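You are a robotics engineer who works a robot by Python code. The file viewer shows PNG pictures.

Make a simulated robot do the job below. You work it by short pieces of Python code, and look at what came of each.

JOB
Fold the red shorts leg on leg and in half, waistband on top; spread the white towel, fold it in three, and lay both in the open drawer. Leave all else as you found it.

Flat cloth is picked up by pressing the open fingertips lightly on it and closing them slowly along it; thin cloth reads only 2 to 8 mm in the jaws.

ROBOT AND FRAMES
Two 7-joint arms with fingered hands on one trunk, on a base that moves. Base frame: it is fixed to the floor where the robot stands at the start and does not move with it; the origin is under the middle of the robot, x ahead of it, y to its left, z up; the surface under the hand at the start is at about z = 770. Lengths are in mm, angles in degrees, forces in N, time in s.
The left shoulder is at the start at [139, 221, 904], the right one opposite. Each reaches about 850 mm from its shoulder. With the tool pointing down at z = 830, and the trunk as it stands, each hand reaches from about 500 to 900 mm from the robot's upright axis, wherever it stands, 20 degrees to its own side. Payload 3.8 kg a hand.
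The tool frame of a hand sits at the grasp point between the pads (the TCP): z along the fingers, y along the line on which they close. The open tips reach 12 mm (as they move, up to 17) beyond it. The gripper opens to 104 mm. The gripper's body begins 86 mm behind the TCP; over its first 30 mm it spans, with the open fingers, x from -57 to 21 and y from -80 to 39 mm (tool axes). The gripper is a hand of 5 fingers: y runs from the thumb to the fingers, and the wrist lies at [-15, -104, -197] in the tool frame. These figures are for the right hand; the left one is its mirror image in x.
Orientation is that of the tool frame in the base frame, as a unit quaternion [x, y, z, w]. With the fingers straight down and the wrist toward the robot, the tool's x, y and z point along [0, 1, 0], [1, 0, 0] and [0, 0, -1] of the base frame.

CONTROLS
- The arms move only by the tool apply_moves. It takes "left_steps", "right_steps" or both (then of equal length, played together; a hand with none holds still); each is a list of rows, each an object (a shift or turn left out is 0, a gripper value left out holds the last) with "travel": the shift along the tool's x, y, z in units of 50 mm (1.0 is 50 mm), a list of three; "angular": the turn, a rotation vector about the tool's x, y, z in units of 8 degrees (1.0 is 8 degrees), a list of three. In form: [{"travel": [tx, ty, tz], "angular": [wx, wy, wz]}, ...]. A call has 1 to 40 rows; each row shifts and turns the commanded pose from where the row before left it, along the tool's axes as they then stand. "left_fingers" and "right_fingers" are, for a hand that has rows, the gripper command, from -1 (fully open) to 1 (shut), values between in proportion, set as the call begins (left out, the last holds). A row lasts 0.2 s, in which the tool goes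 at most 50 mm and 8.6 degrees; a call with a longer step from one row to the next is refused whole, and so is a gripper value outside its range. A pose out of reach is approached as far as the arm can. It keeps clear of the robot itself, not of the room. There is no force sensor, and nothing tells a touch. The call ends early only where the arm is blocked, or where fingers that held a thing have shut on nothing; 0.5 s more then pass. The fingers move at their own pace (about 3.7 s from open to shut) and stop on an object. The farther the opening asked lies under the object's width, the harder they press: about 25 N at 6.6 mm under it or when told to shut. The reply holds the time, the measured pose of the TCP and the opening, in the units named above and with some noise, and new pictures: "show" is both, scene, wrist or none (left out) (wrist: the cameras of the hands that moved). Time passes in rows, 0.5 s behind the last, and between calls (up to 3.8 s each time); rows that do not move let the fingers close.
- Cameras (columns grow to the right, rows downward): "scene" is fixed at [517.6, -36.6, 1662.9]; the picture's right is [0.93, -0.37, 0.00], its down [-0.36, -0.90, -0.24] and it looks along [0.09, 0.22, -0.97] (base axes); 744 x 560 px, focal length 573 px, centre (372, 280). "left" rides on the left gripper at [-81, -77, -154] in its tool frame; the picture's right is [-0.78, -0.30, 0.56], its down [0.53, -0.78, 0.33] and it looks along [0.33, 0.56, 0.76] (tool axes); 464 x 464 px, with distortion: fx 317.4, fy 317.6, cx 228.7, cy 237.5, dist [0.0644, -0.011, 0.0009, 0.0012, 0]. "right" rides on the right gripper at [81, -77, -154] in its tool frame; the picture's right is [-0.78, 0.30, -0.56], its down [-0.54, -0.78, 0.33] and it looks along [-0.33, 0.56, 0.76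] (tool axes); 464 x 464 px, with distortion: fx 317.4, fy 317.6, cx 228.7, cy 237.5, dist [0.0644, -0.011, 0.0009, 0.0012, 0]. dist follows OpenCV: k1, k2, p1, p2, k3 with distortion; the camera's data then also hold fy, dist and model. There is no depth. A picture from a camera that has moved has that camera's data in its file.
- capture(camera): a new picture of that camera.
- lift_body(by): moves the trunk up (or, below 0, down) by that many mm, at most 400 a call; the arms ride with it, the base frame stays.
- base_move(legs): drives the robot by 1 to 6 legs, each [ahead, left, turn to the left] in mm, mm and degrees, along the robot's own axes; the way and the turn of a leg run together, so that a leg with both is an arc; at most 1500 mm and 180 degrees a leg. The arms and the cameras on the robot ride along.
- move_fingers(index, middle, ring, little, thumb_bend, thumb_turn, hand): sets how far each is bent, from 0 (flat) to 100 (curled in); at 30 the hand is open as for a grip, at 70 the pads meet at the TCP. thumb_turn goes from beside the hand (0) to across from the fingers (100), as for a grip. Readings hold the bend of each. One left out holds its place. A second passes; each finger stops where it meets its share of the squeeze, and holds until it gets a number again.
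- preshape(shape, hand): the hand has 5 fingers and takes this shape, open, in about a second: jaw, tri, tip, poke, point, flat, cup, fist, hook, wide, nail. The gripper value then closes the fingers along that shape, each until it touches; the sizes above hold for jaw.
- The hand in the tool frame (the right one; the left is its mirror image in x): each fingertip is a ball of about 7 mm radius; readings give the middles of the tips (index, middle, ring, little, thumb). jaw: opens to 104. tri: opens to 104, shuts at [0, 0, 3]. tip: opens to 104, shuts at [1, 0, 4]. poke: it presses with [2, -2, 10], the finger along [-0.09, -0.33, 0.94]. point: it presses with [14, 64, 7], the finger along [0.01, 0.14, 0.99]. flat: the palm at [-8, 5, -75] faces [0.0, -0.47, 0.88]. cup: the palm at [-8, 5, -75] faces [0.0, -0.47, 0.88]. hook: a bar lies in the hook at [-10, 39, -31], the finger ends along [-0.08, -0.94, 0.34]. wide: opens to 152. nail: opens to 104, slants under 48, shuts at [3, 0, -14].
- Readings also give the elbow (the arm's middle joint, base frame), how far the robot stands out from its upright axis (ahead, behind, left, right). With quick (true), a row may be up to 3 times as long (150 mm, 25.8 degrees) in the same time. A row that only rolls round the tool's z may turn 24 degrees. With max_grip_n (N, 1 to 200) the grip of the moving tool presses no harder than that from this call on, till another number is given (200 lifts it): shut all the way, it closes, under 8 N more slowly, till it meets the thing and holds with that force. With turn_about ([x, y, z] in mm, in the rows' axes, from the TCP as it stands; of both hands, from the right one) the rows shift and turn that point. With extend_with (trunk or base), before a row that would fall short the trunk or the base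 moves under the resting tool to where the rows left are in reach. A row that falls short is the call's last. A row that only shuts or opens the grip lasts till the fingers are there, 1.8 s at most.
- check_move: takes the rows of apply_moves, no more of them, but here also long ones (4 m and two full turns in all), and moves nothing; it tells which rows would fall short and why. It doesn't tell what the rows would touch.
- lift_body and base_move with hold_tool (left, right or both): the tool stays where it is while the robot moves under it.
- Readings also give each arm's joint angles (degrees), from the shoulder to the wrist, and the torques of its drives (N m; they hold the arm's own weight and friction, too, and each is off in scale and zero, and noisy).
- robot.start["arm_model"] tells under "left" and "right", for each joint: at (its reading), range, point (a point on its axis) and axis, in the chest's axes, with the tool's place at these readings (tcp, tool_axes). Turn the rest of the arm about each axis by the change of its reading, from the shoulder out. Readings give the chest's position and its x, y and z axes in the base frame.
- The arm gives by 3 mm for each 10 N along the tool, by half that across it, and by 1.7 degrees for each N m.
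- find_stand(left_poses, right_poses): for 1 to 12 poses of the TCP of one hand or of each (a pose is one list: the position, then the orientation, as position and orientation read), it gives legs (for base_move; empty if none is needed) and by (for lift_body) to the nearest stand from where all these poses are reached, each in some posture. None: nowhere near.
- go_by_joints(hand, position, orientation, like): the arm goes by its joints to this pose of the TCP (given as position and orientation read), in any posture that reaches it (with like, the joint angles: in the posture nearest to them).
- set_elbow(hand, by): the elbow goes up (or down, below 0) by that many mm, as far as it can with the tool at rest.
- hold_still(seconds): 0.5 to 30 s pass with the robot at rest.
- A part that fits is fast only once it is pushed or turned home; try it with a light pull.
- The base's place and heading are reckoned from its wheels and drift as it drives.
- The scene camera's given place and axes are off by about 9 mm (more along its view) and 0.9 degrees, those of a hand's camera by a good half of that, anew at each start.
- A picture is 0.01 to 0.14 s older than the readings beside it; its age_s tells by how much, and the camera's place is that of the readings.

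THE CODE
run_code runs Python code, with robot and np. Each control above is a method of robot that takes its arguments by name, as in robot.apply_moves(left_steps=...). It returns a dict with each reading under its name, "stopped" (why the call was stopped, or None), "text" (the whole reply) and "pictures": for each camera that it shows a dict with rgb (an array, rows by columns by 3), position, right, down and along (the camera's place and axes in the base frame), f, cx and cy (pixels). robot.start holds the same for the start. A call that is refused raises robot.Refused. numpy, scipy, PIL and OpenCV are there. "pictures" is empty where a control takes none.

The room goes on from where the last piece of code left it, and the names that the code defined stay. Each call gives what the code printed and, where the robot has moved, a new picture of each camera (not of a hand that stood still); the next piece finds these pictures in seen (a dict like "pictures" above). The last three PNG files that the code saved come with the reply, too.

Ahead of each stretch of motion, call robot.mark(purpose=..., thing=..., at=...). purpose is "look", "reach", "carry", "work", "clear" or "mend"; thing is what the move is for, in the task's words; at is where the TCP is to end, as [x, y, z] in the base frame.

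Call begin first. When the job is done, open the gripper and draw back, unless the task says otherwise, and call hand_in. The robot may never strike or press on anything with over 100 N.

Request:
begin()

```text
The code runs in /workdir/runs/start0.
time: 0.0
left_position: [436.0, 223.1, 960.8]
left_orientation: [0.704, 0.71, -0.002, 0.002]
left_finger_gap: 103.7
left_shape: jaw
left_bend: [30.0, 30.0, 30.0, 30.0, 30.0, 97.0]
left_fingertips: [[-6.6, 58.8, 3.4], [10.5, 58.7, 3.5], [28.2, 59.5, 0.4], [43.0, 56.3, -19.5], [-0.1, -58.7, 2.1]]
left_joint angles: [156.0, 73.3, -74.8, 129.7, 101.2, -102.5, 58.3]
left_joint torques: [5.0, -5.11, 3.94, -2.9, -0.61, 0.24, 0.07]
left_elbow: [222.0, 493.0, 980.0]
right_position: [602.5, -133.5, 966.3]
right_orientation: [0.708, 0.706, 0.002, 0.0]
right_finger_gap: 103.7
right_shape: jaw
right_bend: [30.0, 30.0, 30.0, 30.0, 30.0, 97.0]
right_fingertips: [[6.6, 57.7, 3.1], [-10.7, 59.0, 4.4], [-27.9, 58.6, -0.1], [-43.5, 56.9, -18.9], [-0.2, -58.8, 1.6]]
right_joint angles: [140.9, 42.6, -74.5, 99.2, 81.0, -97.5, 54.9]
right_joint torques: [10.89, -2.1, 10.36, -2.27, -0.48, 0.42, 0.06]
right_elbow: [351.1, -398.0, 1005.0]
trunk travel left (down, up): [-26.0, 430.0]
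robot x, y, heading: [-2.8, -0.7, 0.0]
stands out: [680.0, 320.0, 560.0, 470.0]
chest position: [104.3, -0.2, 922.7]
chest axes: [[0.887, 0.0, -0.4617], [0.0, 1.0, 0.0], [0.4617, 0.0, 0.887]]
at 0 s; pictures: scene, right, left
```

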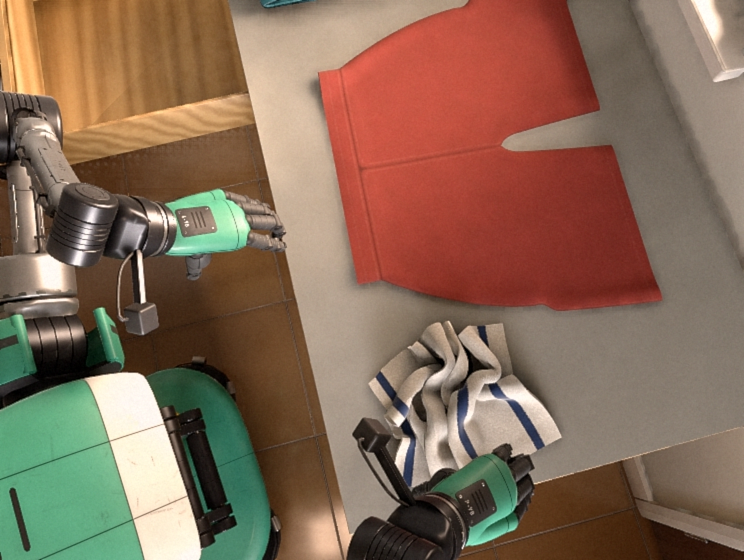

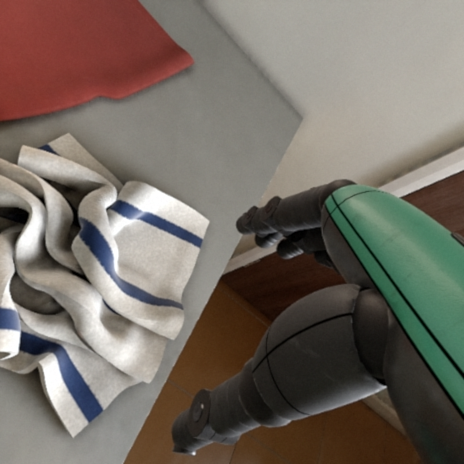

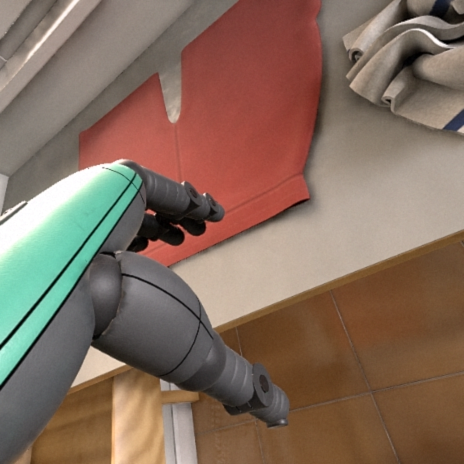

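```python
import numpy as np, cv2, json
from PIL import Image
s=robot.start
print(s.keys())
for k,v in s.items():
    if k not in('pictures','text'): print(k, v)
for k,p in s['pictures'].items():
    print(k,{a:b for a,b in p.items() if a!='rgb'})
Image.fromarray(s['pictures']['scene']['rgb']).resize((1488,1120),Image.LANCZOS).save('scene0.png')
print([m for m in dir(robot) if not m.startswith('_')])
```

```text
dict_keys(['stopped', 'text', 'time', 'left_position', 'left_orientation', 'left_finger_gap', 'left_shape', 'left_bend', 'left_fingertips', 'left_joint angles', 'left_joint torques', 'left_elbow', 'right_position', 'right_orientation', 'right_finger_gap', 'right_shape', 'right_bend', 'right_fingertips', 'right_joint angles', 'right_joint torques', 'right_elbow', 'trunk travel left (down, up)', 'robot x, y, heading', 'stands out', 'chest position', 'chest axes', 'pictures', 'arm_model'])
stopped None
time 0.0
left_position [436.0, 223.1, 960.8]
left_orientation [0.704, 0.71, -0.002, 0.002]
left_finger_gap 103.7
left_shape jaw
left_bend [30.0, 30.0, 30.0, 30.0, 30.0, 97.0]
left_fingertips [[-6.6, 58.8, 3.4], [10.5, 58.7, 3.5], [28.2, 59.5, 0.4], [43.0, 56.3, -19.5], [-0.1, -58.7, 2.1]]
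left_joint angles [156.0, 73.3, -74.8, 129.7, 101.2, -102.5, 58.3]
left_joint torques [5.0, -5.11, 3.94, -2.9, -0.61, 0.24, 0.07]
left_elbow [222.0, 493.0, 980.0]
right_position [602.5, -133.5, 966.3]
right_orientation [0.708, 0.706, 0.002, 0.0]
right_finger_gap 103.7
right_shape jaw
right_bend [30.0, 30.0, 30.0, 30.0, 30.0, 97.0]
right_fingertips [[6.6, 57.7, 3.1], [-10.7, 59.0, 4.4], [-27.9, 58.6, -0.1], [-43.5, 56.9, -18.9], [-0.2, -58.8, 1.6]]
right_joint angles [140.9, 42.6, -74.5, 99.2, 81.0, -97.5, 54.9]
right_joint torques [10.89, -2.1, 10.36, -2.27, -0.48, 0.42, 0.06]
right_elbow [351.1, -398.0, 1005.0]
trunk travel left (down, up) [-26.0, 430.0]
robot x, y, heading [-2.8, -0.7, 0.0]
stands out [680.0, 320.0, 560.0, 470.0]
chest position [104.3, -0.2, 922.7]
chest axes [[0.887, 0.0, -0.4617], [0.0, 1.0, 0.0], [0.4617, 0.0, 0.887]]
arm_model {'left': {'at': [156.01, 73.27, -74.76, 129.72, 101.21, -102.52, 58.33], 'range': [[-66.0, 170.0], [-23.0, 147.0], [-147.0, 147.0], [2.0, 144.0], [-164.0, 164.0], [-115.0, 115.0], [-172.0, 172.0]], 'point': [[39.5, 152.0, 0.1], [39.5, 221.1, 0.1], [49.8, 305.0, 23.2], [77.7, 492.5, 105.1], [86.0, 422.4, 188.2], [92.5, 238.3, 313.9], [142.1, 238.3, 290.2]], 'axis': [[0.0, -1.0, 0.0], [-0.9138, 0.0, 0.4063], [-0.1169, -0.9577, -0.263], [0.9839, -0.0757, -0.1619], [-0.0292, 0.8256, -0.5635], [-0.3641, -0.5338, -0.7632], [-0.9024, -0.0004, 0.4308]], 'slides': [False, False, False, False, False, False, False], 'tcp': [276.2, 223.0, 187.2], 'tool_axes': [[-0.0048, 0.9999, -0.0091], [0.8872, 0.0085, 0.4614], [0.4614, -0.0059, -0.8872]]}, 'right': {'at': [140.89, 42.62, -74.51, 99.25, 80.97, -97.49, 54.93], 'range': [[-66.0, 170.0], [-23.0, 147.0], [-147.0, 147.0], [2.0, 144.0], [-164.0, 164.0], [-115.0, 115.0], [-172.0, 172.0]], 'point':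 [[39.5, -152.1, 0.1], [39.6, -221.1, 0.1], [80.2, -280.5, 50.1], [181.1, -397.9, 186.9], [208.9, -329.4, 267.0], [237.2, -149.0, 395.1], [286.9, -149.0, 371.6]], 'axis': [[0.0, -1.0, 0.0], [0.7762, 0.0, -0.6305], [0.464, -0.6771, 0.5712], [-0.862, -0.1966, 0.4672], [0.1268, 0.8088, 0.5743], [0.3493, -0.5783, 0.7372], [0.9039, 0.0008, -0.4277]], 'slides': [False, False, False, False, False, False, False], 'tcp': [421.3, -133.7, 269.0], 'tool_axes': [[0.0013, 1.0, 0.0045], [0.8856, -0.0033, 0.4645], [0.4645, 0.0034, -0.8856]]}}
scene {'position': array([ 517.6,  -36.6, 1662.9]), 'right': array([ 0.9289, -0.3705,  0.    ]), 'down': array([-0.3595, -0.9015, -0.241 ]), 'along': array([ 0.0893,  0.2239, -0.9705]), 'f': 573.2, 'cx': 372.0, 'cy': 280.0, 'age_s': 0.053}
right {'position': array([ 524.3,  -53.1, 1120.2]), 'right': array([ 0.2919, -0.7781,  0.5561]), 'down': array([-0.7786, -0.5311, -0.3344]), 'along': array([ 0.5555, -0.3354, -0.7609]), 'f': 317.4, 'cx': 228.7, 'cy': 237.5, 'fy': 317.6, 'dist': array([ 0.0644, -0.011 ,  0.0009,  0.0012,  0.    ]), 'model': 'radial', 'age_s': 0.039}
left {'position': array([ 359.5,  142.6, 1115.6]), 'right': array([-0.2912, -0.7827, -0.5501]), 'down': array([-0.7815,  0.5262, -0.3351]), 'along': array([ 0.5517,  0.3323, -0.7649]), 'f': 317.4, 'cx': 228.7, 'cy': 237.5, 'fy': 317.6, 'dist': array([ 0.0644, -0.011 ,  0.0009,  0.0012,  0.    ]), 'model': 'radial', 'age_s': 0.044}
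['Refused', 'start']
at 0 s; pictures: scene0.png
```

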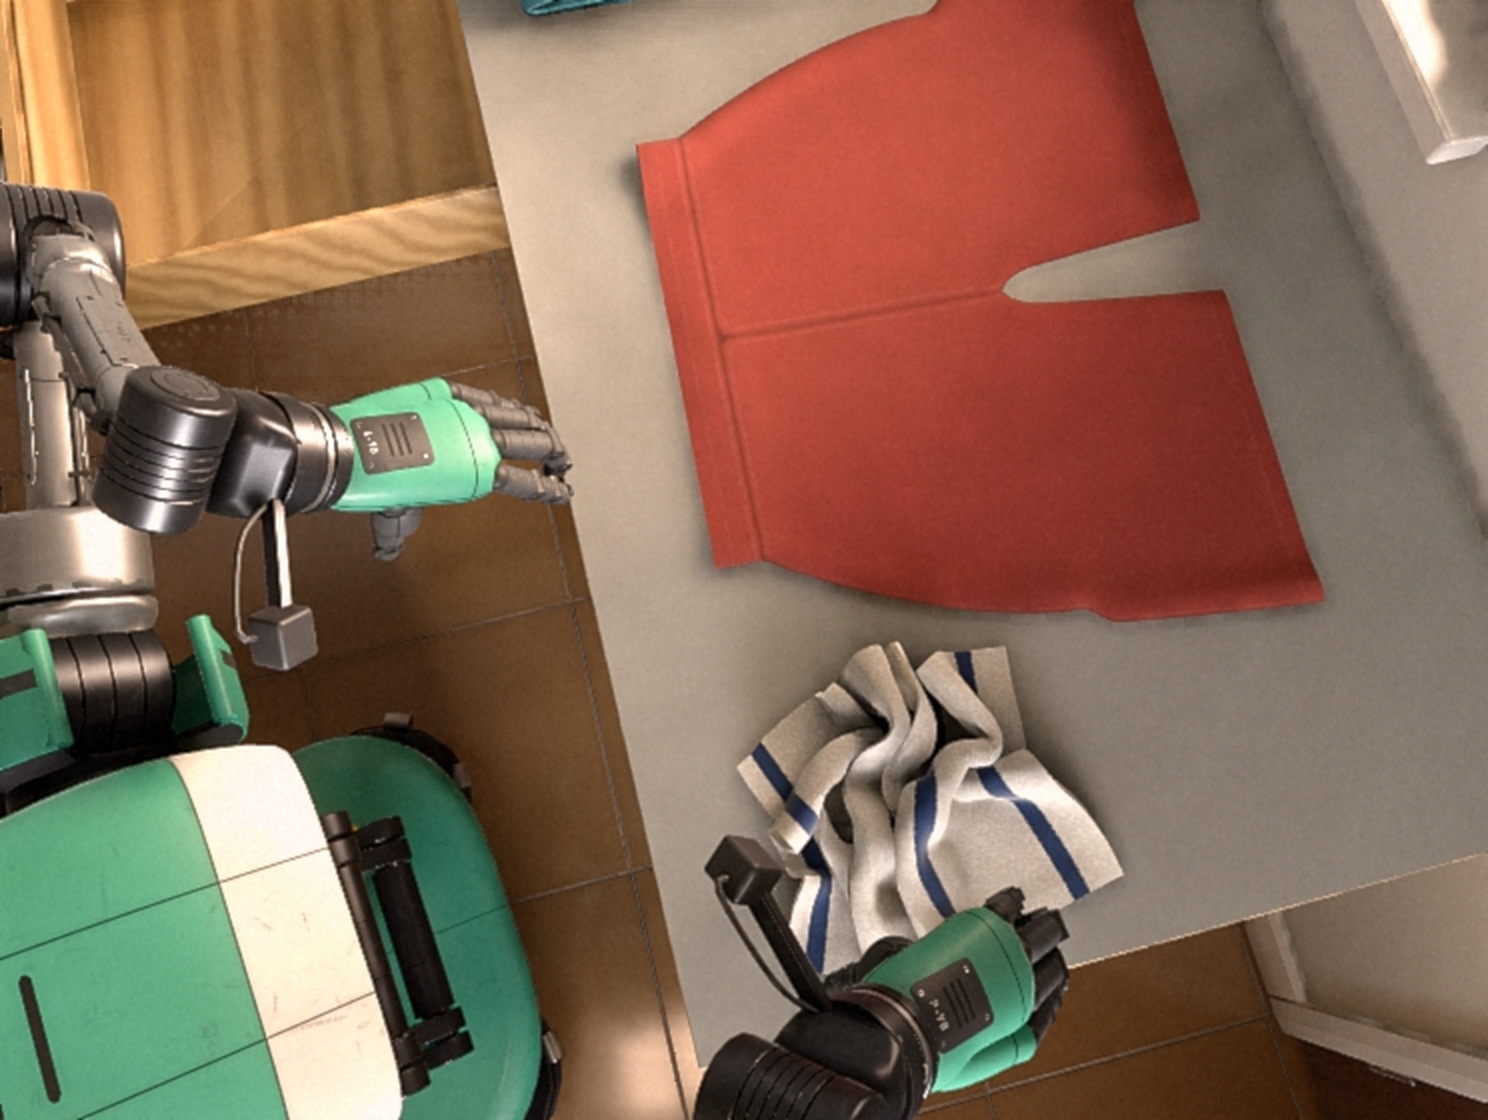

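```python
from scipy.spatial.transform import Rotation as Rot
def ray(p,u,v):
    if 'dist' in p:
        K=np.array([[p['f'],0,p['cx']],[0,p['fy'],p['cy']],[0,0,1.]])
        x,y=cv2.undistortPoints(np.array([[[u,v]]],float),K,np.array(p['dist'],float))[0,0]
    else:
        x=(u-p['cx'])/p['f'];y=(v-p['cy'])/p['f']
    d=np.array(p['along'])+x*np.array(p['right'])+y*np.array(p['down'])
    return np.array(p['position'],float),d/np.linalg.norm(d)
def onz(p,u,v,z=770):
    o,d=ray(p,u,v); return o+d*(z-o[2])/d[2]
def proj(p,P):
    P=np.asarray(P,float); q=P-np.array(p['position'])
    X=q@np.array(p['right']);Y=q@np.array(p['down']);Z=q@np.array(p['along'])
    Z=np.where(Z<1,np.nan,Z)
    x=X/Z;y=Y/Z
    if 'dist' in p:
        k1,k2,p1,p2,k3=p['dist'];r2=x*x+y*y
        f=1+k1*r2+k2*r2**2+k3*r2**3
        f=np.where(r2>2.5,np.nan,f)
        xd=x*f+2*p1*x*y+p2*(r2+2*x*x);yd=y*f+p1*(r2+2*y*y)+2*p2*x*y
        return np.stack([xd*p['f']+p['cx'],yd*p['fy']+p['cy']],-1)
    return np.stack([x*p['f']+p['cx'],y*p['f']+p['cy']],-1)
def tri(*obs):
    A=np.zeros((3,3));b=np.zeros(3);rs=[]
    for p,u,v in obs:
        o,d=ray(p,u,v);M=np.eye(3)-np.outer(d,d);A+=M;b+=M@o;rs.append((o,d))
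    X=np.linalg.solve(A,b)
    return X,[np.linalg.norm(np.cross(X-o,d)) for o,d in rs]
def top(p,name,xr=(200,1200),yr=(-300,900),z=770,sc=1.0,grid=100,pts=None):
    # picture: x up, y left
    xs=np.arange(xr[1],xr[0],-1/sc);ys=np.arange(yr[1],yr[0],-1/sc)
    Y,X=np.meshgrid(ys,xs)
    uv=proj(p,np.stack([X,Y,np.full_like(X,z)],-1))
    uv=np.nan_to_num(uv,nan=-10).astype(np.float32)
    im=cv2.remap(p['rgb'],uv[...,0],uv[...,1],cv2.INTER_CUBIC)
    ov=im.copy()
    if grid:
        for x in range(int(np.ceil(xr[0]/grid))*grid,int(xr[1]),grid):
            r=int((xr[1]-x)*sc);cv2.line(ov,(0,r),(im.shape[1],r),(255,255,0),1)
        for y in range(int(np.ceil(yr[0]/grid))*grid,int(yr[1]),grid):
            c=int((yr[1]-y)*sc);cv2.line(ov,(c,0),(c,im.shape[0]),(255,255,0),1)
        im=cv2.addWeighted(im,.7,ov,.3,0)
        for x in range(int(np.ceil(xr[0]/grid))*grid,int(xr[1]),grid):
            r=int((xr[1]-x)*sc);cv2.putText(im,str(x),(2,r-2),0,.4,(255,255,0),1)
        for y in range(int(np.ceil(yr[0]/grid))*grid,int(yr[1]),grid):
            c=int((yr[1]-y)*sc);cv2.putText(im,str(y),(c+2,12),0,.4,(255,255,0),1)
    if pts is not None:
        for P in pts:
            cv2.circle(im,(int((yr[1]-P[1])*sc),int((xr[1]-P[0])*sc)),3,(0,255,255),-1)
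    if name: Image.fromarray(im).save(name)
    return im
def zoom(p,name,box=None,k=3):
    im=Image.fromarray(p['rgb'])
    if box: im=im.crop(box)
    im.resize((int(im.width*k),int(im.height*k)),Image.LANCZOS).save(name)
P0=s['pictures']
top(P0['scene'],'top0.png',xr=(0,1300),yr=(-400,900),sc=0.9)
zoom(P0['right'],'r0.png',k=2.2);zoom(P0['left'],'l0.png',k=2.2)
sc=P0['scene']
for n,(u,v) in dict(wl=(318.5,72),wr=(358,284),wm=(345,170),crotch=(501,146),hemRo=(662,299),hemRi=(612,145),hemLi=(599,109),tabA=(229,0),tabB=(349,533),tabC=(744,427),tabD=(535,484)).items():
    print(n,onz(sc,u,v).round())
print(tri((sc,662,299),(P0['right'],194,62)))
print(tri((sc,561.5,437),(P0['right'],209,221)))
print(tri((sc,358,284),(P0['left'],310,198)))
print(tri((sc,612,145),(P0['left'],182,50)))
print(tri((sc,599,109),(P0['left'],158,72)))
print(tri((sc,501,146),(P0['left'],174,123)))
```

```text
wl [652. 556. 770.]
wr [576. 172. 770.]
wm [628. 364. 770.]
crotch [891. 306. 770.]
hemRo [1017.  -31.  770.]
hemRi [1068.  238.  770.]
hemLi [1078.  307.  770.]
tabA [552. 756. 770.]
tabB [ 429. -169.  770.]
tabC [1037. -251.  770.]
tabD [ 708. -208.  770.]
(array([1001.51013056,  -32.60710793,  798.03609094]), [np.float64(1.817905416618641), np.float64(1.8179054166186202)])
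(array([ 766.38725255, -159.98109706,  795.09013949]), [np.float64(1.6848968816621952), np.float64(1.684896881662049)])
(array([575.29423508, 167.4544709 , 790.6910931 ]), [np.float64(0.7071844987887786), np.float64(0.7071844987889013)])
(array([1057.36076635,  234.72974286,  787.33578652]), [np.float64(1.8941526006919702), np.float64(1.8941526006920792)])
(array([1069.50623362,  304.12054038,  784.69607924]), [np.float64(2.306639242530101), np.float64(2.306639242530135)])
(array([884.48146099, 304.47155553, 786.18585745]), [np.float64(3.935586501154112), np.float64(3.935586501154099)])
at 0 s; pictures: top0.png, r0.png, l0.png
```

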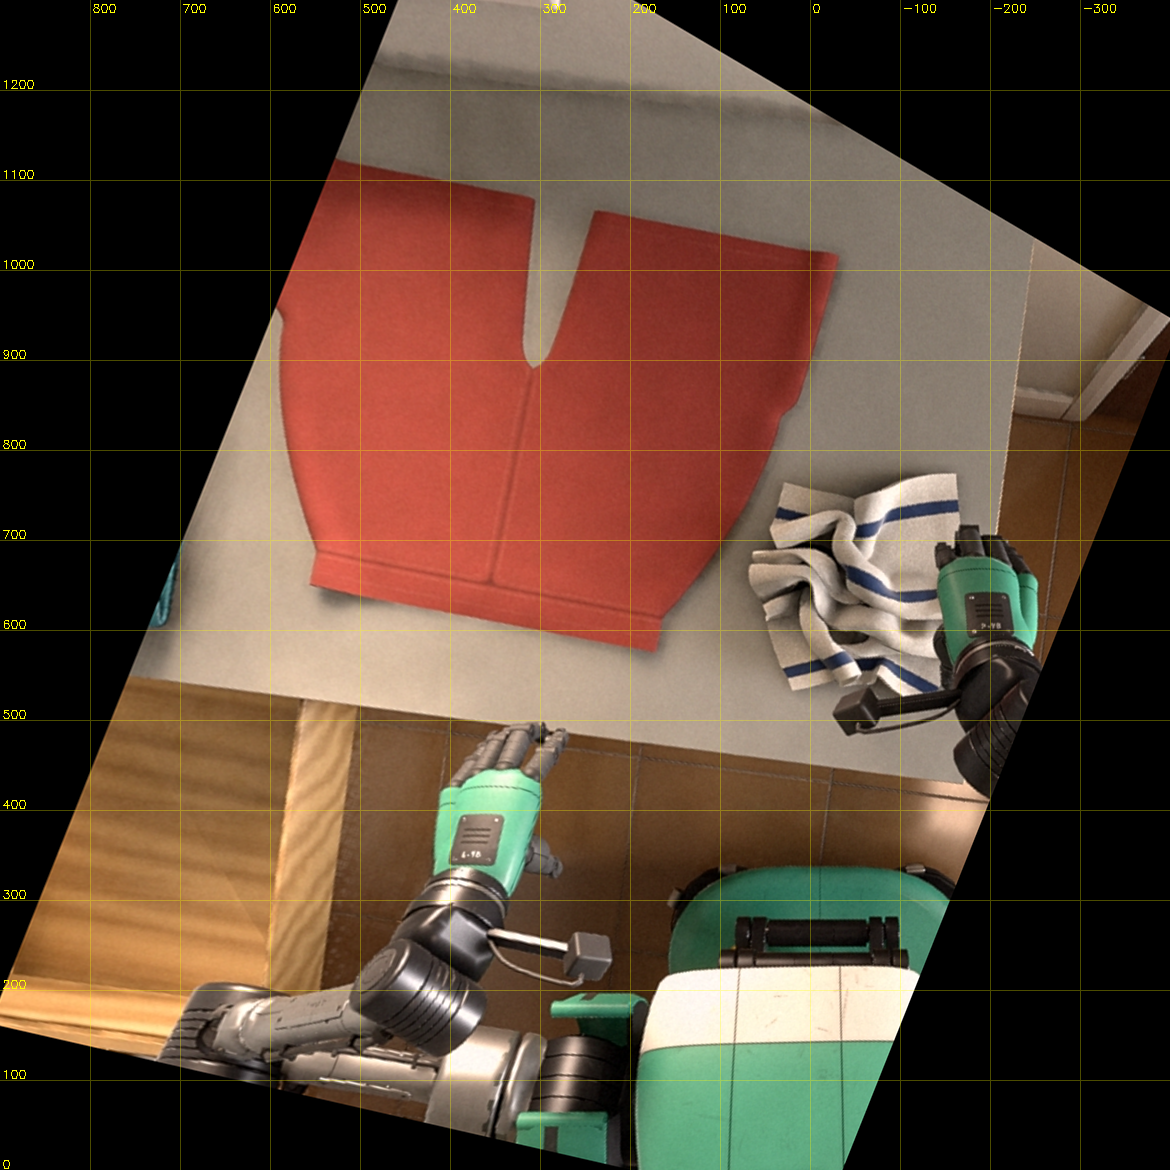

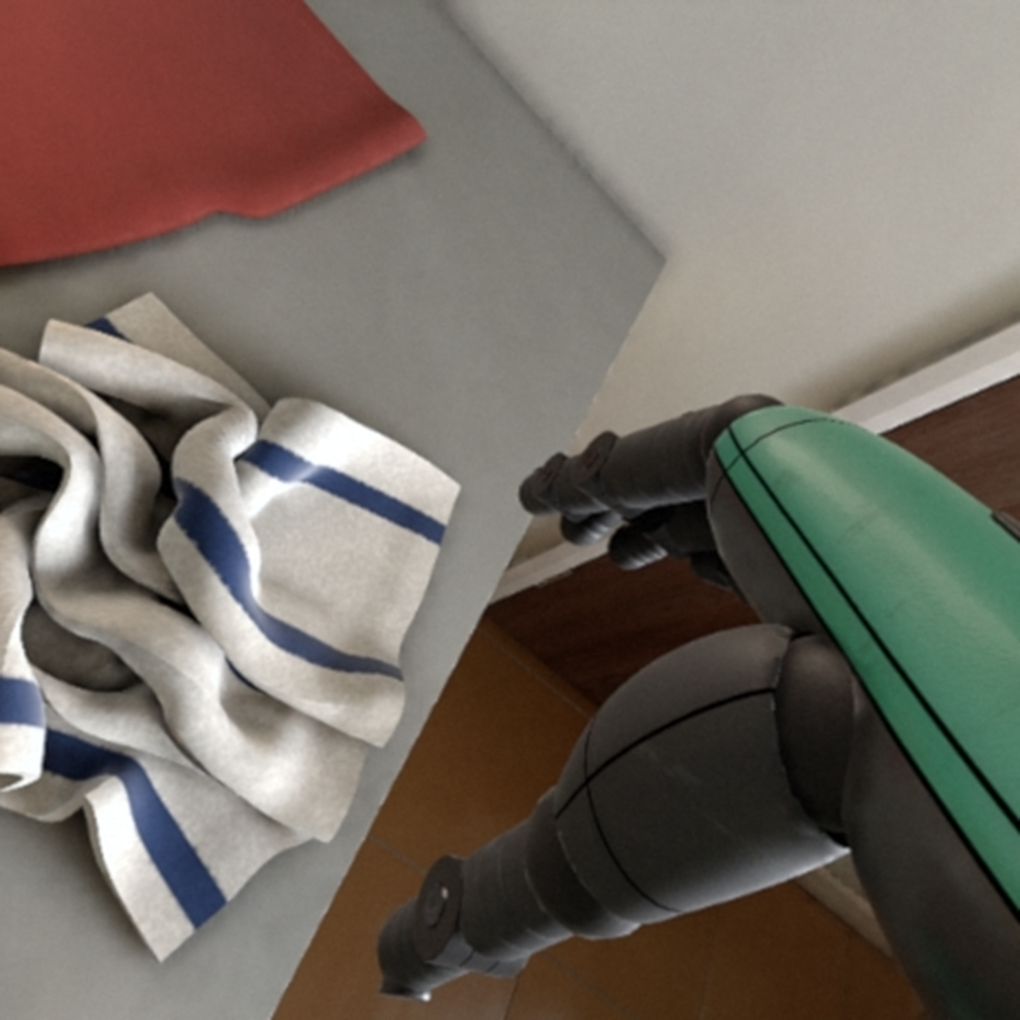

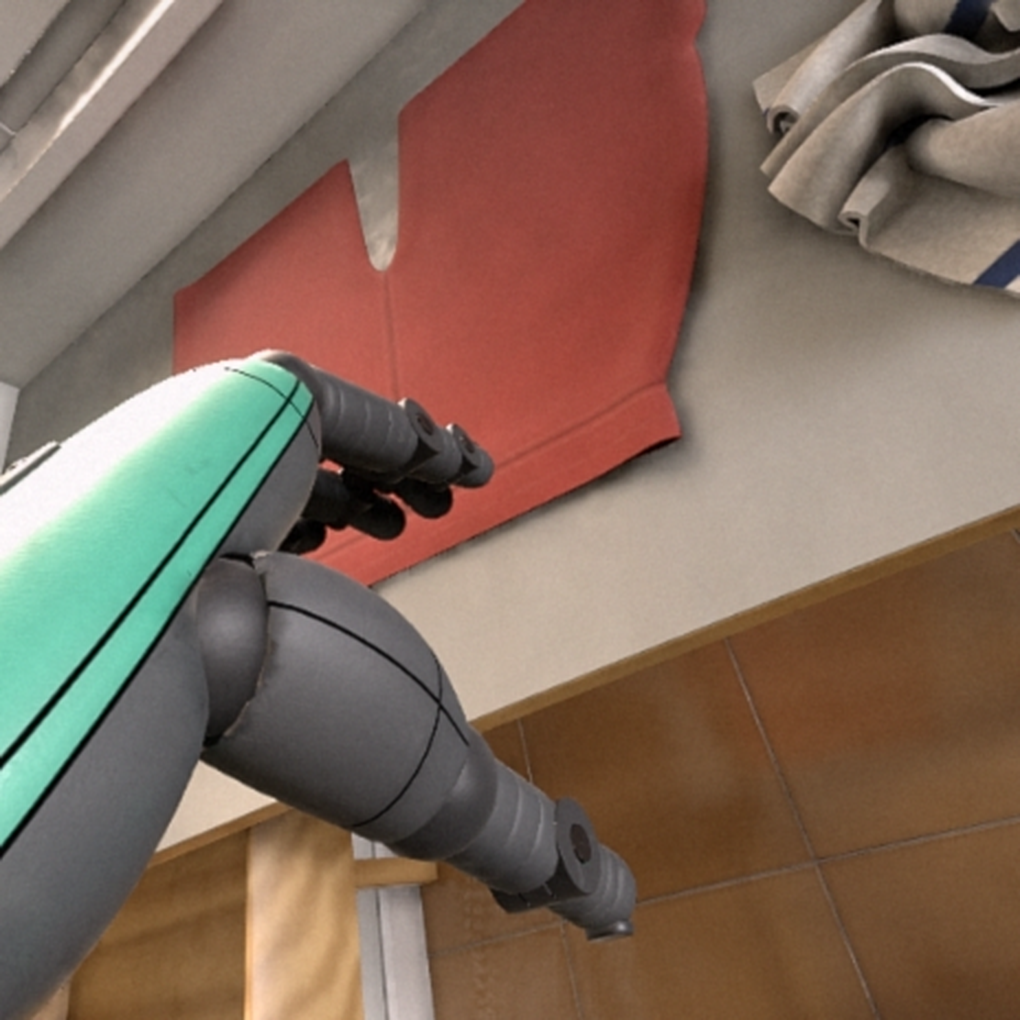

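```python
from scipy.optimize import least_squares
AM=s['arm_model']
def rodr(a,t):
    a=np.asarray(a,float);a=a/np.linalg.norm(a)
    K=np.array([[0,-a[2],a[1]],[a[2],0,-a[0]],[-a[1],a[0],0]])
    return np.eye(3)+np.sin(t)*K+(1-np.cos(t))*K@K
def fk(h,q):
    m=AM[h];R=np.eye(3);t=np.zeros(3);pts=[];axs=[]
    for i in range(7):
        p=np.array(m['point'][i]);pts.append(R@p+t);axs.append(R@np.array(m['axis'][i]))
        Ri=rodr(m['axis'][i],np.radians(q[i]-m['at'][i]))
        t=R@(p-Ri@p)+t;R=R@Ri
    return R@np.array(m['tcp'])+t,R@np.array(m['tool_axes']).T,np.array(pts),np.array(axs)
CH0=(np.array(s['chest position'])-np.array([-2.8,-0.7,0]),np.array(s['chest axes']).T)
def Rz(a): return rodr([0,0,1],np.radians(a))
def chest(stand,ch=None):
    ch=ch or CH0
    x,y,a=stand;return Rz(a)@ch[0]+np.array([x,y,0]),Rz(a)@ch[1]
def ik(h,P,R,C,q0=None,w=0.02,it=60,margin=3):
    c,A=C;Pt=A.T@(np.array(P,float)-c);Rt=A.T@R
    rg=np.array(AM[h]['range']);lo=rg[:,0]+margin;hi=rg[:,1]-margin
    q=np.array(q0 if q0 is not None else AM[h]['at'],float)
    for k in range(it):
        p,Rr,pts,ax=fk(h,q)
        e=np.r_[Pt-p,200*Rot.from_matrix(Rt@Rr.T).as_rotvec()]
        if np.linalg.norm(e)<0.3:break
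        J=np.vstack([np.cross(ax,p-pts).T,200*ax.T])
        free=np.ones(7,bool)
        for _ in range(3):
            Jf=J*free
            dq=np.degrees(Jf.T@np.linalg.solve(Jf@Jf.T+np.eye(6)*(100+0.1*e@e),e))
            bad=((q<=lo)&(dq<0))|((q>=hi)&(dq>0))
            if not bad.any():break
            free&=~bad
        q=np.clip(q+dq,lo,hi)
    return q,np.linalg.norm(e),(A@pts.T).T+c
R0=np.array([[0,1,0],[1,0,0],[0,0,-1.]]).T
def ori(yaw=0,pitch=0,roll=0):
    # yaw about base z; pitch>0: fingers (tool z) lean toward tool +y (thumb lower); roll about tool y
    return Rz(yaw)@R0@rodr([1,0,0],np.radians(-pitch))@rodr([0,1,0],np.radians(roll))
print(ori(0,30).round(2))
for h in('left','right'):
    q,e,pts=ik(h,s[h+'_position'],Rot.from_quat(s[h+'_orientation']).as_matrix(),chest((-2.8,-.7,0)))
    print(q,e,pts.round())
def q_(R): return Rot.from_matrix(R).as_quat().round(4).tolist()
print(robot.find_stand(left_poses=[[1000,-10,785]+q_(ori(-30)),[1100,550,785]+q_(ori(0))],right_poses=[[600,190,785]+q_(ori(60)),[670,535,785]+q_(ori(60))]))
print(robot.find_stand(right_poses=[[1000,-10,785]+q_(ori(30)),[1100,550,785]+q_(ori(30))],left_poses=[[600,190,785]+q_(ori(-60)),[670,535,785]+q_(ori(-60))]))
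top(P0['left'],'tl.png',xr=(300,1400),yr=(-100,1100),sc=0.8)
top(P0['right'],'tr.png',xr=(400,1200),yr=(-350,250),sc=1.3)
```

```text
[[ 0.    0.87  0.5 ]
 [ 1.    0.    0.  ]
 [ 0.    0.5  -0.87]]
[ 155.9606052    73.35424672  -74.79309581  129.77140418  101.13158431
 -102.45886881   58.27060022] 0.0021999557724865833 [[ 139.  152.  905.]
 [ 139.  221.  905.]
 [ 159.  305.  920.]
 [ 222.  492.  980.]
 [ 267.  422. 1050.]
 [ 331.  238. 1158.]
 [ 365.  238. 1114.]]
[140.85154555  42.55422229 -74.55375651  99.22668394  80.92800587
 -97.45290678  54.93368275] 0.0011420935502805855 [[ 139. -152.  905.]
 [ 139. -221.  905.]
 [ 199. -281.  930.]
 [ 351. -398. 1005.]
 [ 413. -329. 1063.]
 [ 497. -149. 1163.]
 [ 531. -149. 1119.]]
{'stopped': None, 'text': 'legs: None\nby: None', 'legs': None, 'by': None, 'pictures': {}}
{'stopped': None, 'text': 'legs: None\nby: None', 'legs': None, 'by': None, 'pictures': {}}
at 0 s; pictures: scene, tl.png, tr.png
```

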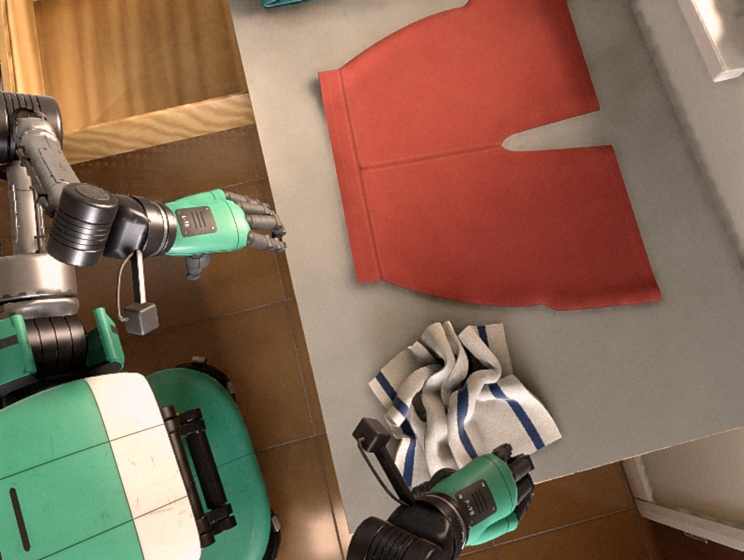

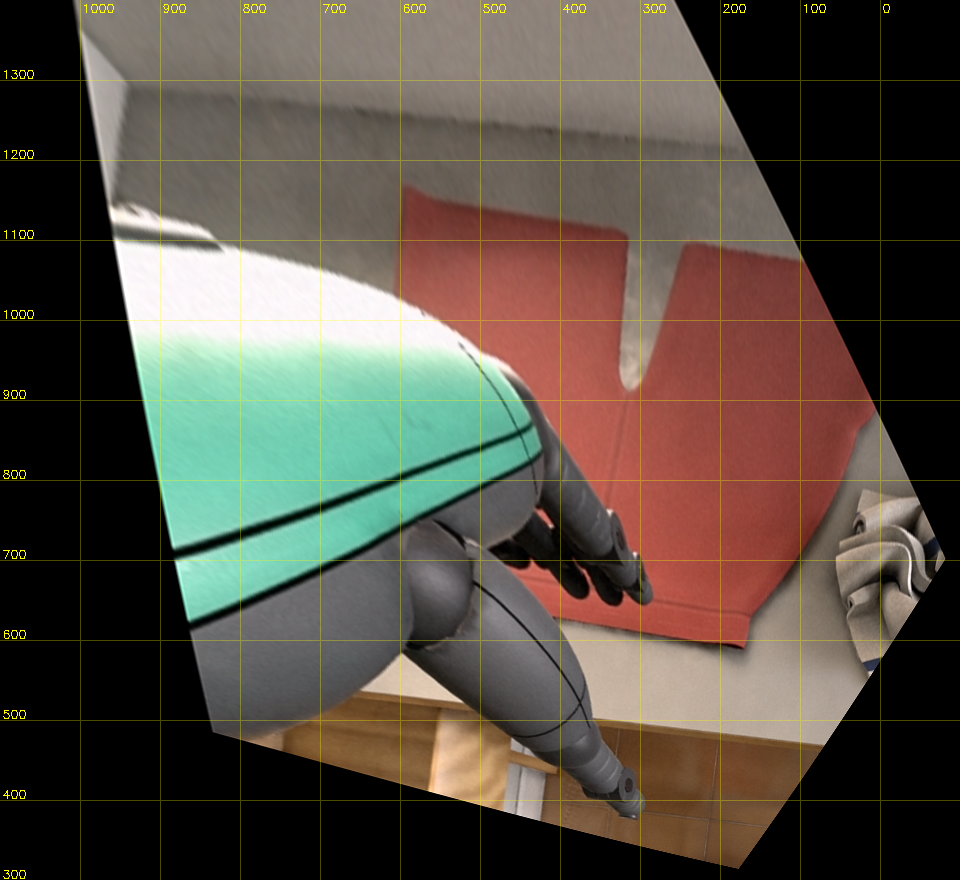

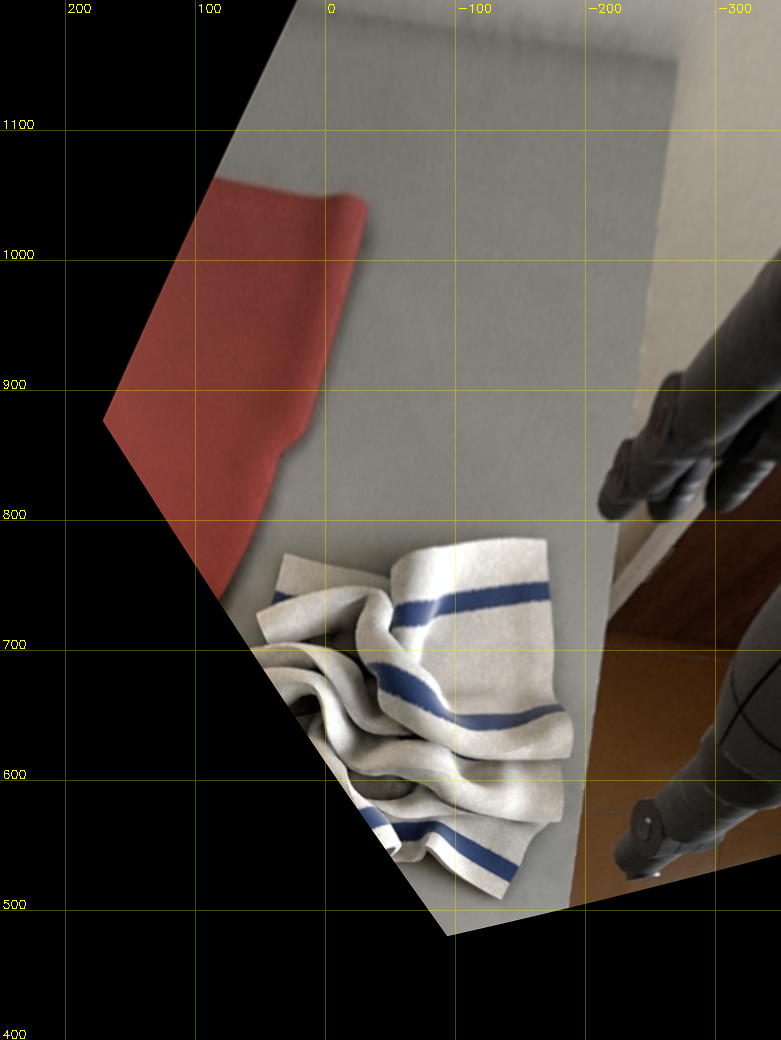

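```python
TA=-7.6
def T2B(u,v,z=0): return Rz(TA)@np.array([u,v,z],float)
def B2T(P): return Rz(-TA)@np.array([P[0],P[1],P[2] if len(P)>2 else 0],float)
def standT(u,v,a):
    p=T2B(u,v);return (p[0],p[1],a+TA)
def oriT(yaw=0,pitch=0,roll=0): return ori(yaw+TA,pitch,roll)
def segd(a,b,c,d):
    t=np.linspace(0,1,12)[:,None]
    A=a+(b-a)*t;B=c+(d-c)*t
    return np.linalg.norm(A[:,None]-B[None],axis=2).min()
def caps(h,pts,P,R):
    sx=1 if h=='right' else -1
    P=np.array(P,float)
    return [(pts[1],pts[3],55),(pts[3],pts[5],48),(pts[5],P+R@[-15*sx,0,-80],48),(P+R@[-10*sx,0,-80],P+R@[-10*sx,0,-20],45),(pts[6],P+R@[81*sx,-77,-154],22)]
def clear(a,b): return min(segd(x[0],x[1],y[0],y[1])-x[2]-y[2] for x in a for y in b)
def solve(h,P,R,st,q0=None):
    q,e,pts=ik(h,P,R,chest(st),q0,it=150)
    return q,e,pts
def rep(st,L,Rr,ql=None,qr=None):
    a=solve('left',*L,st,ql);b=solve('right',*Rr,st,qr)
    print(' L',a[0].round(),round(a[1],1),'elb',B2T(a[2][3]).round(),'\n R',b[0].round(),round(b[1],1),'elb',B2T(b[2][3]).round(),' clear',round(clear(caps('left',a[2],*L),caps('right',b[2],*Rr))))
    return a[0],b[0]
for P in [(1012,-31),(1130,575),(576,170),(652,553),(891,305),(628,362)]: print(B2T(P).round())
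for hd in (20,30,40):
  for v in (0,80):
    print('grasp',hd,v)
    rep(standT(190,v,hd),(T2B(570,262,782),oriT(-90)),(T2B(965,135,782),oriT(75,0,0)))
for hd in (30,40,50):
  for roll in (0,-20):
    print('lay',hd,roll)
    rep(standT(200,370,hd),(T2B(595,622,795),oriT(-90)),(T2B(1000,695,795),oriT(85,0,roll)))
print(oriT(90,0,-20).round(2))
```

```text
[1007.  103.    0.]
[1044.  719.    0.]
[548. 245.   0.]
[573. 634.   0.]
[843. 420.   0.]
[575. 442.   0.]
grasp 20 0
 L [124.  63. -84. 120. 128. -76. -53.] 0.1 elb [312. 543. 925.] 
 R [119.  26. -78.  49. 103. -70. -35.] 0.0 elb [ 692. -163.  920.]  clear 273
grasp 20 80
 L [123.  52. -82. 124. 123. -69. -40.] 0.2 elb [364. 605. 928.] 
 R [118.  40. -77.  59. 105. -72. -37.] 0.2 elb [ 684. -149.  915.]  clear 273
grasp 30 0
 L [122.  44. -82. 110. 126. -77. -55.] 0.0 elb [308. 536. 926.] 
 R [118.  48. -77.  65. 102. -70. -30.] 0.1 elb [ 710. -183.  913.]  clear 273
grasp 30 80
 L [122.  35. -82. 114. 122. -70. -43.] 0.0 elb [353. 594. 928.] 
 R [117.  60. -77.  71. 106. -72. -35.] 0.2 elb [ 692. -159.  911.]  clear 241
grasp 40 0
 L [121.  27. -82.  99. 126. -78. -58.] 0.0 elb [297. 518. 927.] 
 R [118.  67. -78.  75. 104. -69. -29.] 0.2 elb [ 713. -186.  912.]  clear 268
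grasp 40 80
 L [122.  18. -83. 102. 123. -72. -48.] 0.0 elb [333. 574. 933.] 
 R [119.  78. -80.  79. 109. -71. -36.] 0.0 elb [ 688. -155.  913.]  clear 197
lay 30 0
 L [123.  41. -82. 107. 127. -77. -53.] 0.0 elb [336. 898. 931.] 
 R [127.  17. -98.  34. 125. -60. -44.] 51.6 elb [682. 401. 943.]  clear 139
lay 30 -20
 L [123.  41. -82. 107. 127. -77. -53.] 0.0 elb [336. 898. 931.] 
 R [123.  10. -80.  27.  93. -59. -46.] 0.1 elb [696. 377. 936.]  clear 155
lay 40 0
 L [122.  23. -81.  95. 126. -79. -57.] 0.0 elb [324. 877. 933.] 
 R [124.  22. -79.  19. 107. -73. -49.] 8.9 elb [705. 434. 946.]  clear 119
lay 40 -20
 L [122.  23. -81.  95. 126. -79. -57.] 0.0 elb [324. 877. 933.] 
 R [121.  36. -81.  54.  88. -59. -35.] 0.0 elb [740. 339. 926.]  clear 186
lay 50 0
 L [124.   6. -83.  82. 128. -82. -63.] 0.2 elb [307. 846. 940.] 
 R [122.  44. -77.  37. 104. -75. -44.] 0.2 elb [747. 396. 929.]  clear 151
lay 50 -20
 L [124.   6. -83.  82. 128. -82. -63.] 0.2 elb [307. 846. 940.] 
 R [122.  57. -82.  68.  88. -60. -31.] 0.3 elb [753. 330. 922.]  clear 186
[[-0.93  0.13  0.34]
 [ 0.12  0.99 -0.05]
 [-0.34  0.   -0.94]]
at 0 s; pictures: none, as the robot has not moved
```

```python
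from scipy.interpolate import PchipInterpolator
from scipy.spatial.transform import Slerp
ST=dict(s); LOG=[]
def upd(r):
    for k,v in r.items():
        if k not in('pictures',): ST[k]=v
    LOG.append(r); return r
def pose(h): return np.array(ST[h+'_position'],float),Rot.from_quat(ST[h+'_orientation']).as_matrix()
def dense(start,wps,N=400,smooth=True):
    Ps=np.array([start[0]]+[np.asarray(w[0],float) for w in wps]);Rs=Rot.from_matrix([start[1]]+[w[1] for w in wps])
    return Ps,Rs
def plan(paths,v=40,w=7.5,ease=True,smooth=True,n=None):
    # paths: {hand:[(P,R),...]} equal number of waypoints; returns {hand:[(P,R)...]} one pose a row
    D={h:dense(pose(h),p) for h,p in paths.items()}
    m=len(next(iter(paths.values())))
    seg=np.zeros(m)
    for h,(Ps,Rs) in D.items():
        d=np.linalg.norm(np.diff(Ps,axis=0),axis=1)/v
        a=np.degrees((Rs[:-1].inv()*Rs[1:]).magnitude())/w
        seg=np.maximum(seg,np.maximum(d,a))
    t=np.r_[0,np.cumsum(np.maximum(seg,1e-3))];T=t[-1]
    k=n or max(1,int(np.ceil(T+(1.5 if ease and T>1.5 else 0))))
    while True:
        wt=np.ones(k)
        if ease and k>=4: wt[0]=wt[-1]=0.45; wt[1]=wt[-2]=0.85
        tt=np.minimum(np.cumsum(wt)/wt.sum()*T,T)
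        out={};ok=True
        for h,(Ps,Rs) in D.items():
            P=PchipInterpolator(t,Ps)(tt) if smooth and m>1 else np.stack([np.interp(tt,t,Ps[:,i]) for i in range(3)],1)
            R=Slerp(t,Rs)(tt)
            PP=np.vstack([Ps[0],P]);RR=Rot.concatenate([Rs[0],R])
            if np.linalg.norm(np.diff(PP,axis=0),axis=1).max()>49 or np.degrees((RR[:-1].inv()*RR[1:]).magnitude()).max()>8.4: ok=False
            out[h]=list(zip(P,R.as_matrix()))
        if ok: return out
        k+=1
def torows(start,ps):
    P,R=start;rows=[]
    for P2,R2 in ps:
        rows.append({'travel':(R.T@(P2-P)/50).round(5).tolist(),'angular':(np.degrees(Rot.from_matrix(R.T@R2).as_rotvec())/8).round(5).tolist()})
        P,R=P2,R2
    return rows
def brief(r=None):
    if r is not None and r.get('stopped'): print('STOPPED',r['stopped'])
    for h in('left','right'):
        print(h,'T',B2T(ST[h+'_position']).round(1),'gap',ST[h+'_finger_gap'],'elb',B2T(ST[h+'_elbow']).round(),'q',np.round(ST[h+'_joint angles']),'tq',ST[h+'_joint torques'])
    x,y,a=ST['robot x, y, heading'];print('t',ST['time'],'stand T',B2T((x,y))[:2].round(),round(a-TA,1),'chest',ST['chest position'])
def chk(paths,**k):
    pl=plan(paths,**k)
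    r=robot.check_move(**{h+'_steps':torows(pose(h),p) for h,p in pl.items()});print(len(next(iter(pl.values()))),'rows:',r['text']);return r
def go(paths,grip=None,show=None,extra=None,quiet=False,**k):
    pl=plan(paths,**k);a={h+'_steps':torows(pose(h),p) for h,p in pl.items()}
    if grip:
        for h,g in grip.items(): a[h+'_fingers']=g
    if show:a['show']=show
    if extra:a.update(extra)
    r=upd(robot.apply_moves(**a))
    if not quiet: brief(r)
    elif r.get('stopped'): print('STOPPED',r['stopped'])
    return r
def curstand(): return tuple(ST['robot x, y, heading'])
def rel(P,R,st_from,st_to=None):
    # pose wanted when the robot stands at st_from -> same pose relative to the robot at st_to (now)
    st_to=st_to or curstand()
    M=Rz(st_to[2]-st_from[2])
    return M@(np.array(P,float)-[st_from[0],st_from[1],0])+[st_to[0],st_to[1],0],M@R
S1=standT(180,50,30)
Lp=rel(T2B(565,255,900),oriT(-90),S1);Rp=rel(T2B(960,125,900),oriT(73,0,-5),S1)
print(Lp[0],Rp[0])
chk({'left':[Lp],'right':[Rp]})
zoom(P0['scene'],'rob.png',(0,280,340,560),4)
```

```text
[433.11978046 -15.66479222 900.        ] [ 710.19981495 -325.74809472  900.        ]
18 rows: every row is in reach
left fingertips at the last pose, as now bent (base frame): [[398.0, -63.0, 898.0], [413.0, -72.0, 897.0], [427.0, -82.0, 901.0], [441.0, -86.0, 920.0], [462.0, 35.0, 899.0]]
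right fingertips at the last pose, as now bent (base frame): [[748.0, -282.0, 897.0], [761.0, -294.0, 897.0], [772.0, -306.0, 903.0], [780.0, -317.0, 923.0], [667.0, -366.0, 898.0]]
at 0 s; pictures: scene, rob.png
```

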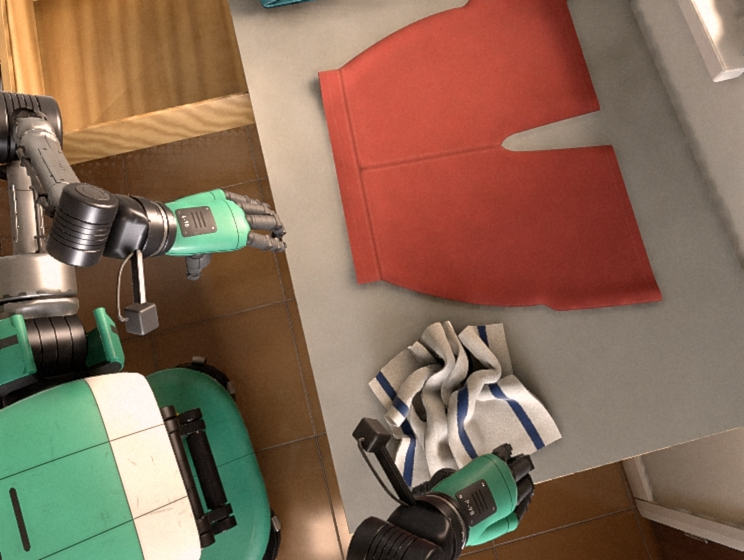

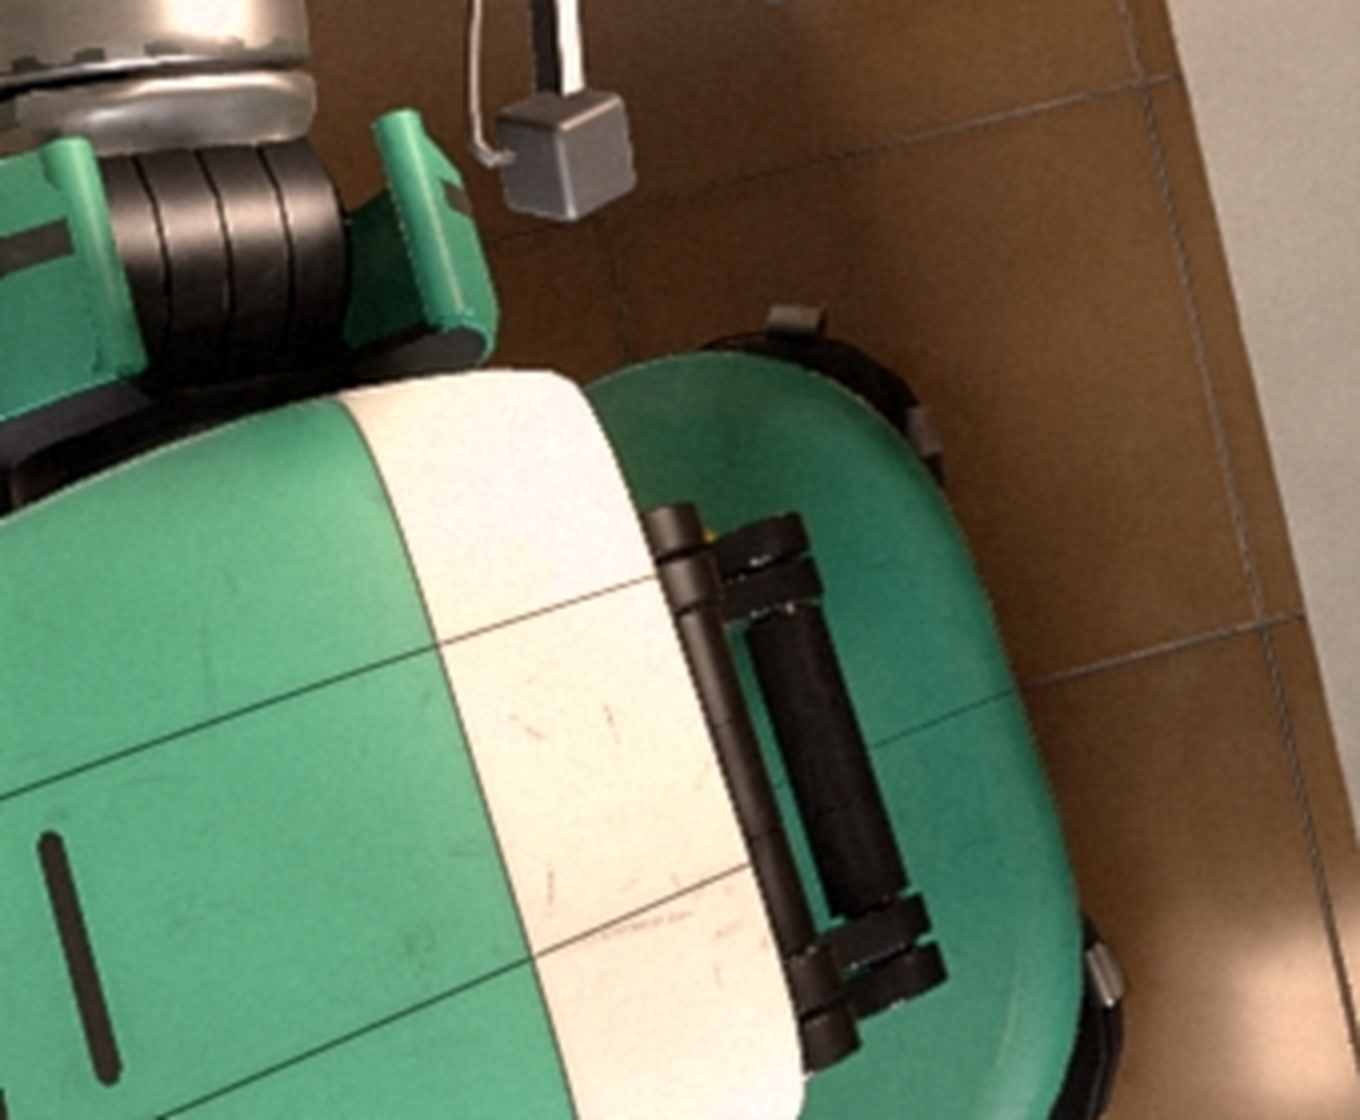

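```python
def G(gap): return float(np.clip(1-2*gap/104,-1,1))
robot.mark(purpose='reach',thing='red shorts',at=Rp[0].round().tolist())
r=go({'left':[Lp],'right':[Rp]},grip={'left':G(70),'right':G(70)})
print(ST['left_fingertips'],ST['right_fingertips'],ST['left_bend'],ST['stands out'])
```

```text
left T [430.8  41.7 900.1] gap 71.7 elb [350. 397. 957.] q [126.  31. -68. 102. 129. -86. -39.] tq [9.53, 0.07, 5.98, -1.07, 0.63, 0.47, 0.1]
right T [ 747.1 -229.1  900. ] gap 70.4 elb [ 395. -382.  946.] q [126.  51. -68.  64.  96. -83. -29.] tq [12.09, -1.7, 9.59, 1.63, 0.29, 0.81, 0.17]
t 4.1 stand T [-3. -1.] 7.6 chest [104.3, -0.3, 922.6]
[[-6.3, 42.2, 3.9], [10.8, 41.9, 3.9], [26.8, 43.1, 0.2], [41.8, 44.1, -12.6], [0.9, -43.8, 3.0]] [[6.1, 42.2, 3.7], [-10.9, 42.4, 4.1], [-26.6, 42.5, 0.4], [-41.9, 44.7, -12.4], [-0.8, -43.5, 2.9]] [43.0, 43.0, 43.0, 43.0, 42.0, 99.0] [780.0, 320.0, 420.0, 500.0]
at 4 s; pictures: scene, right, left
```

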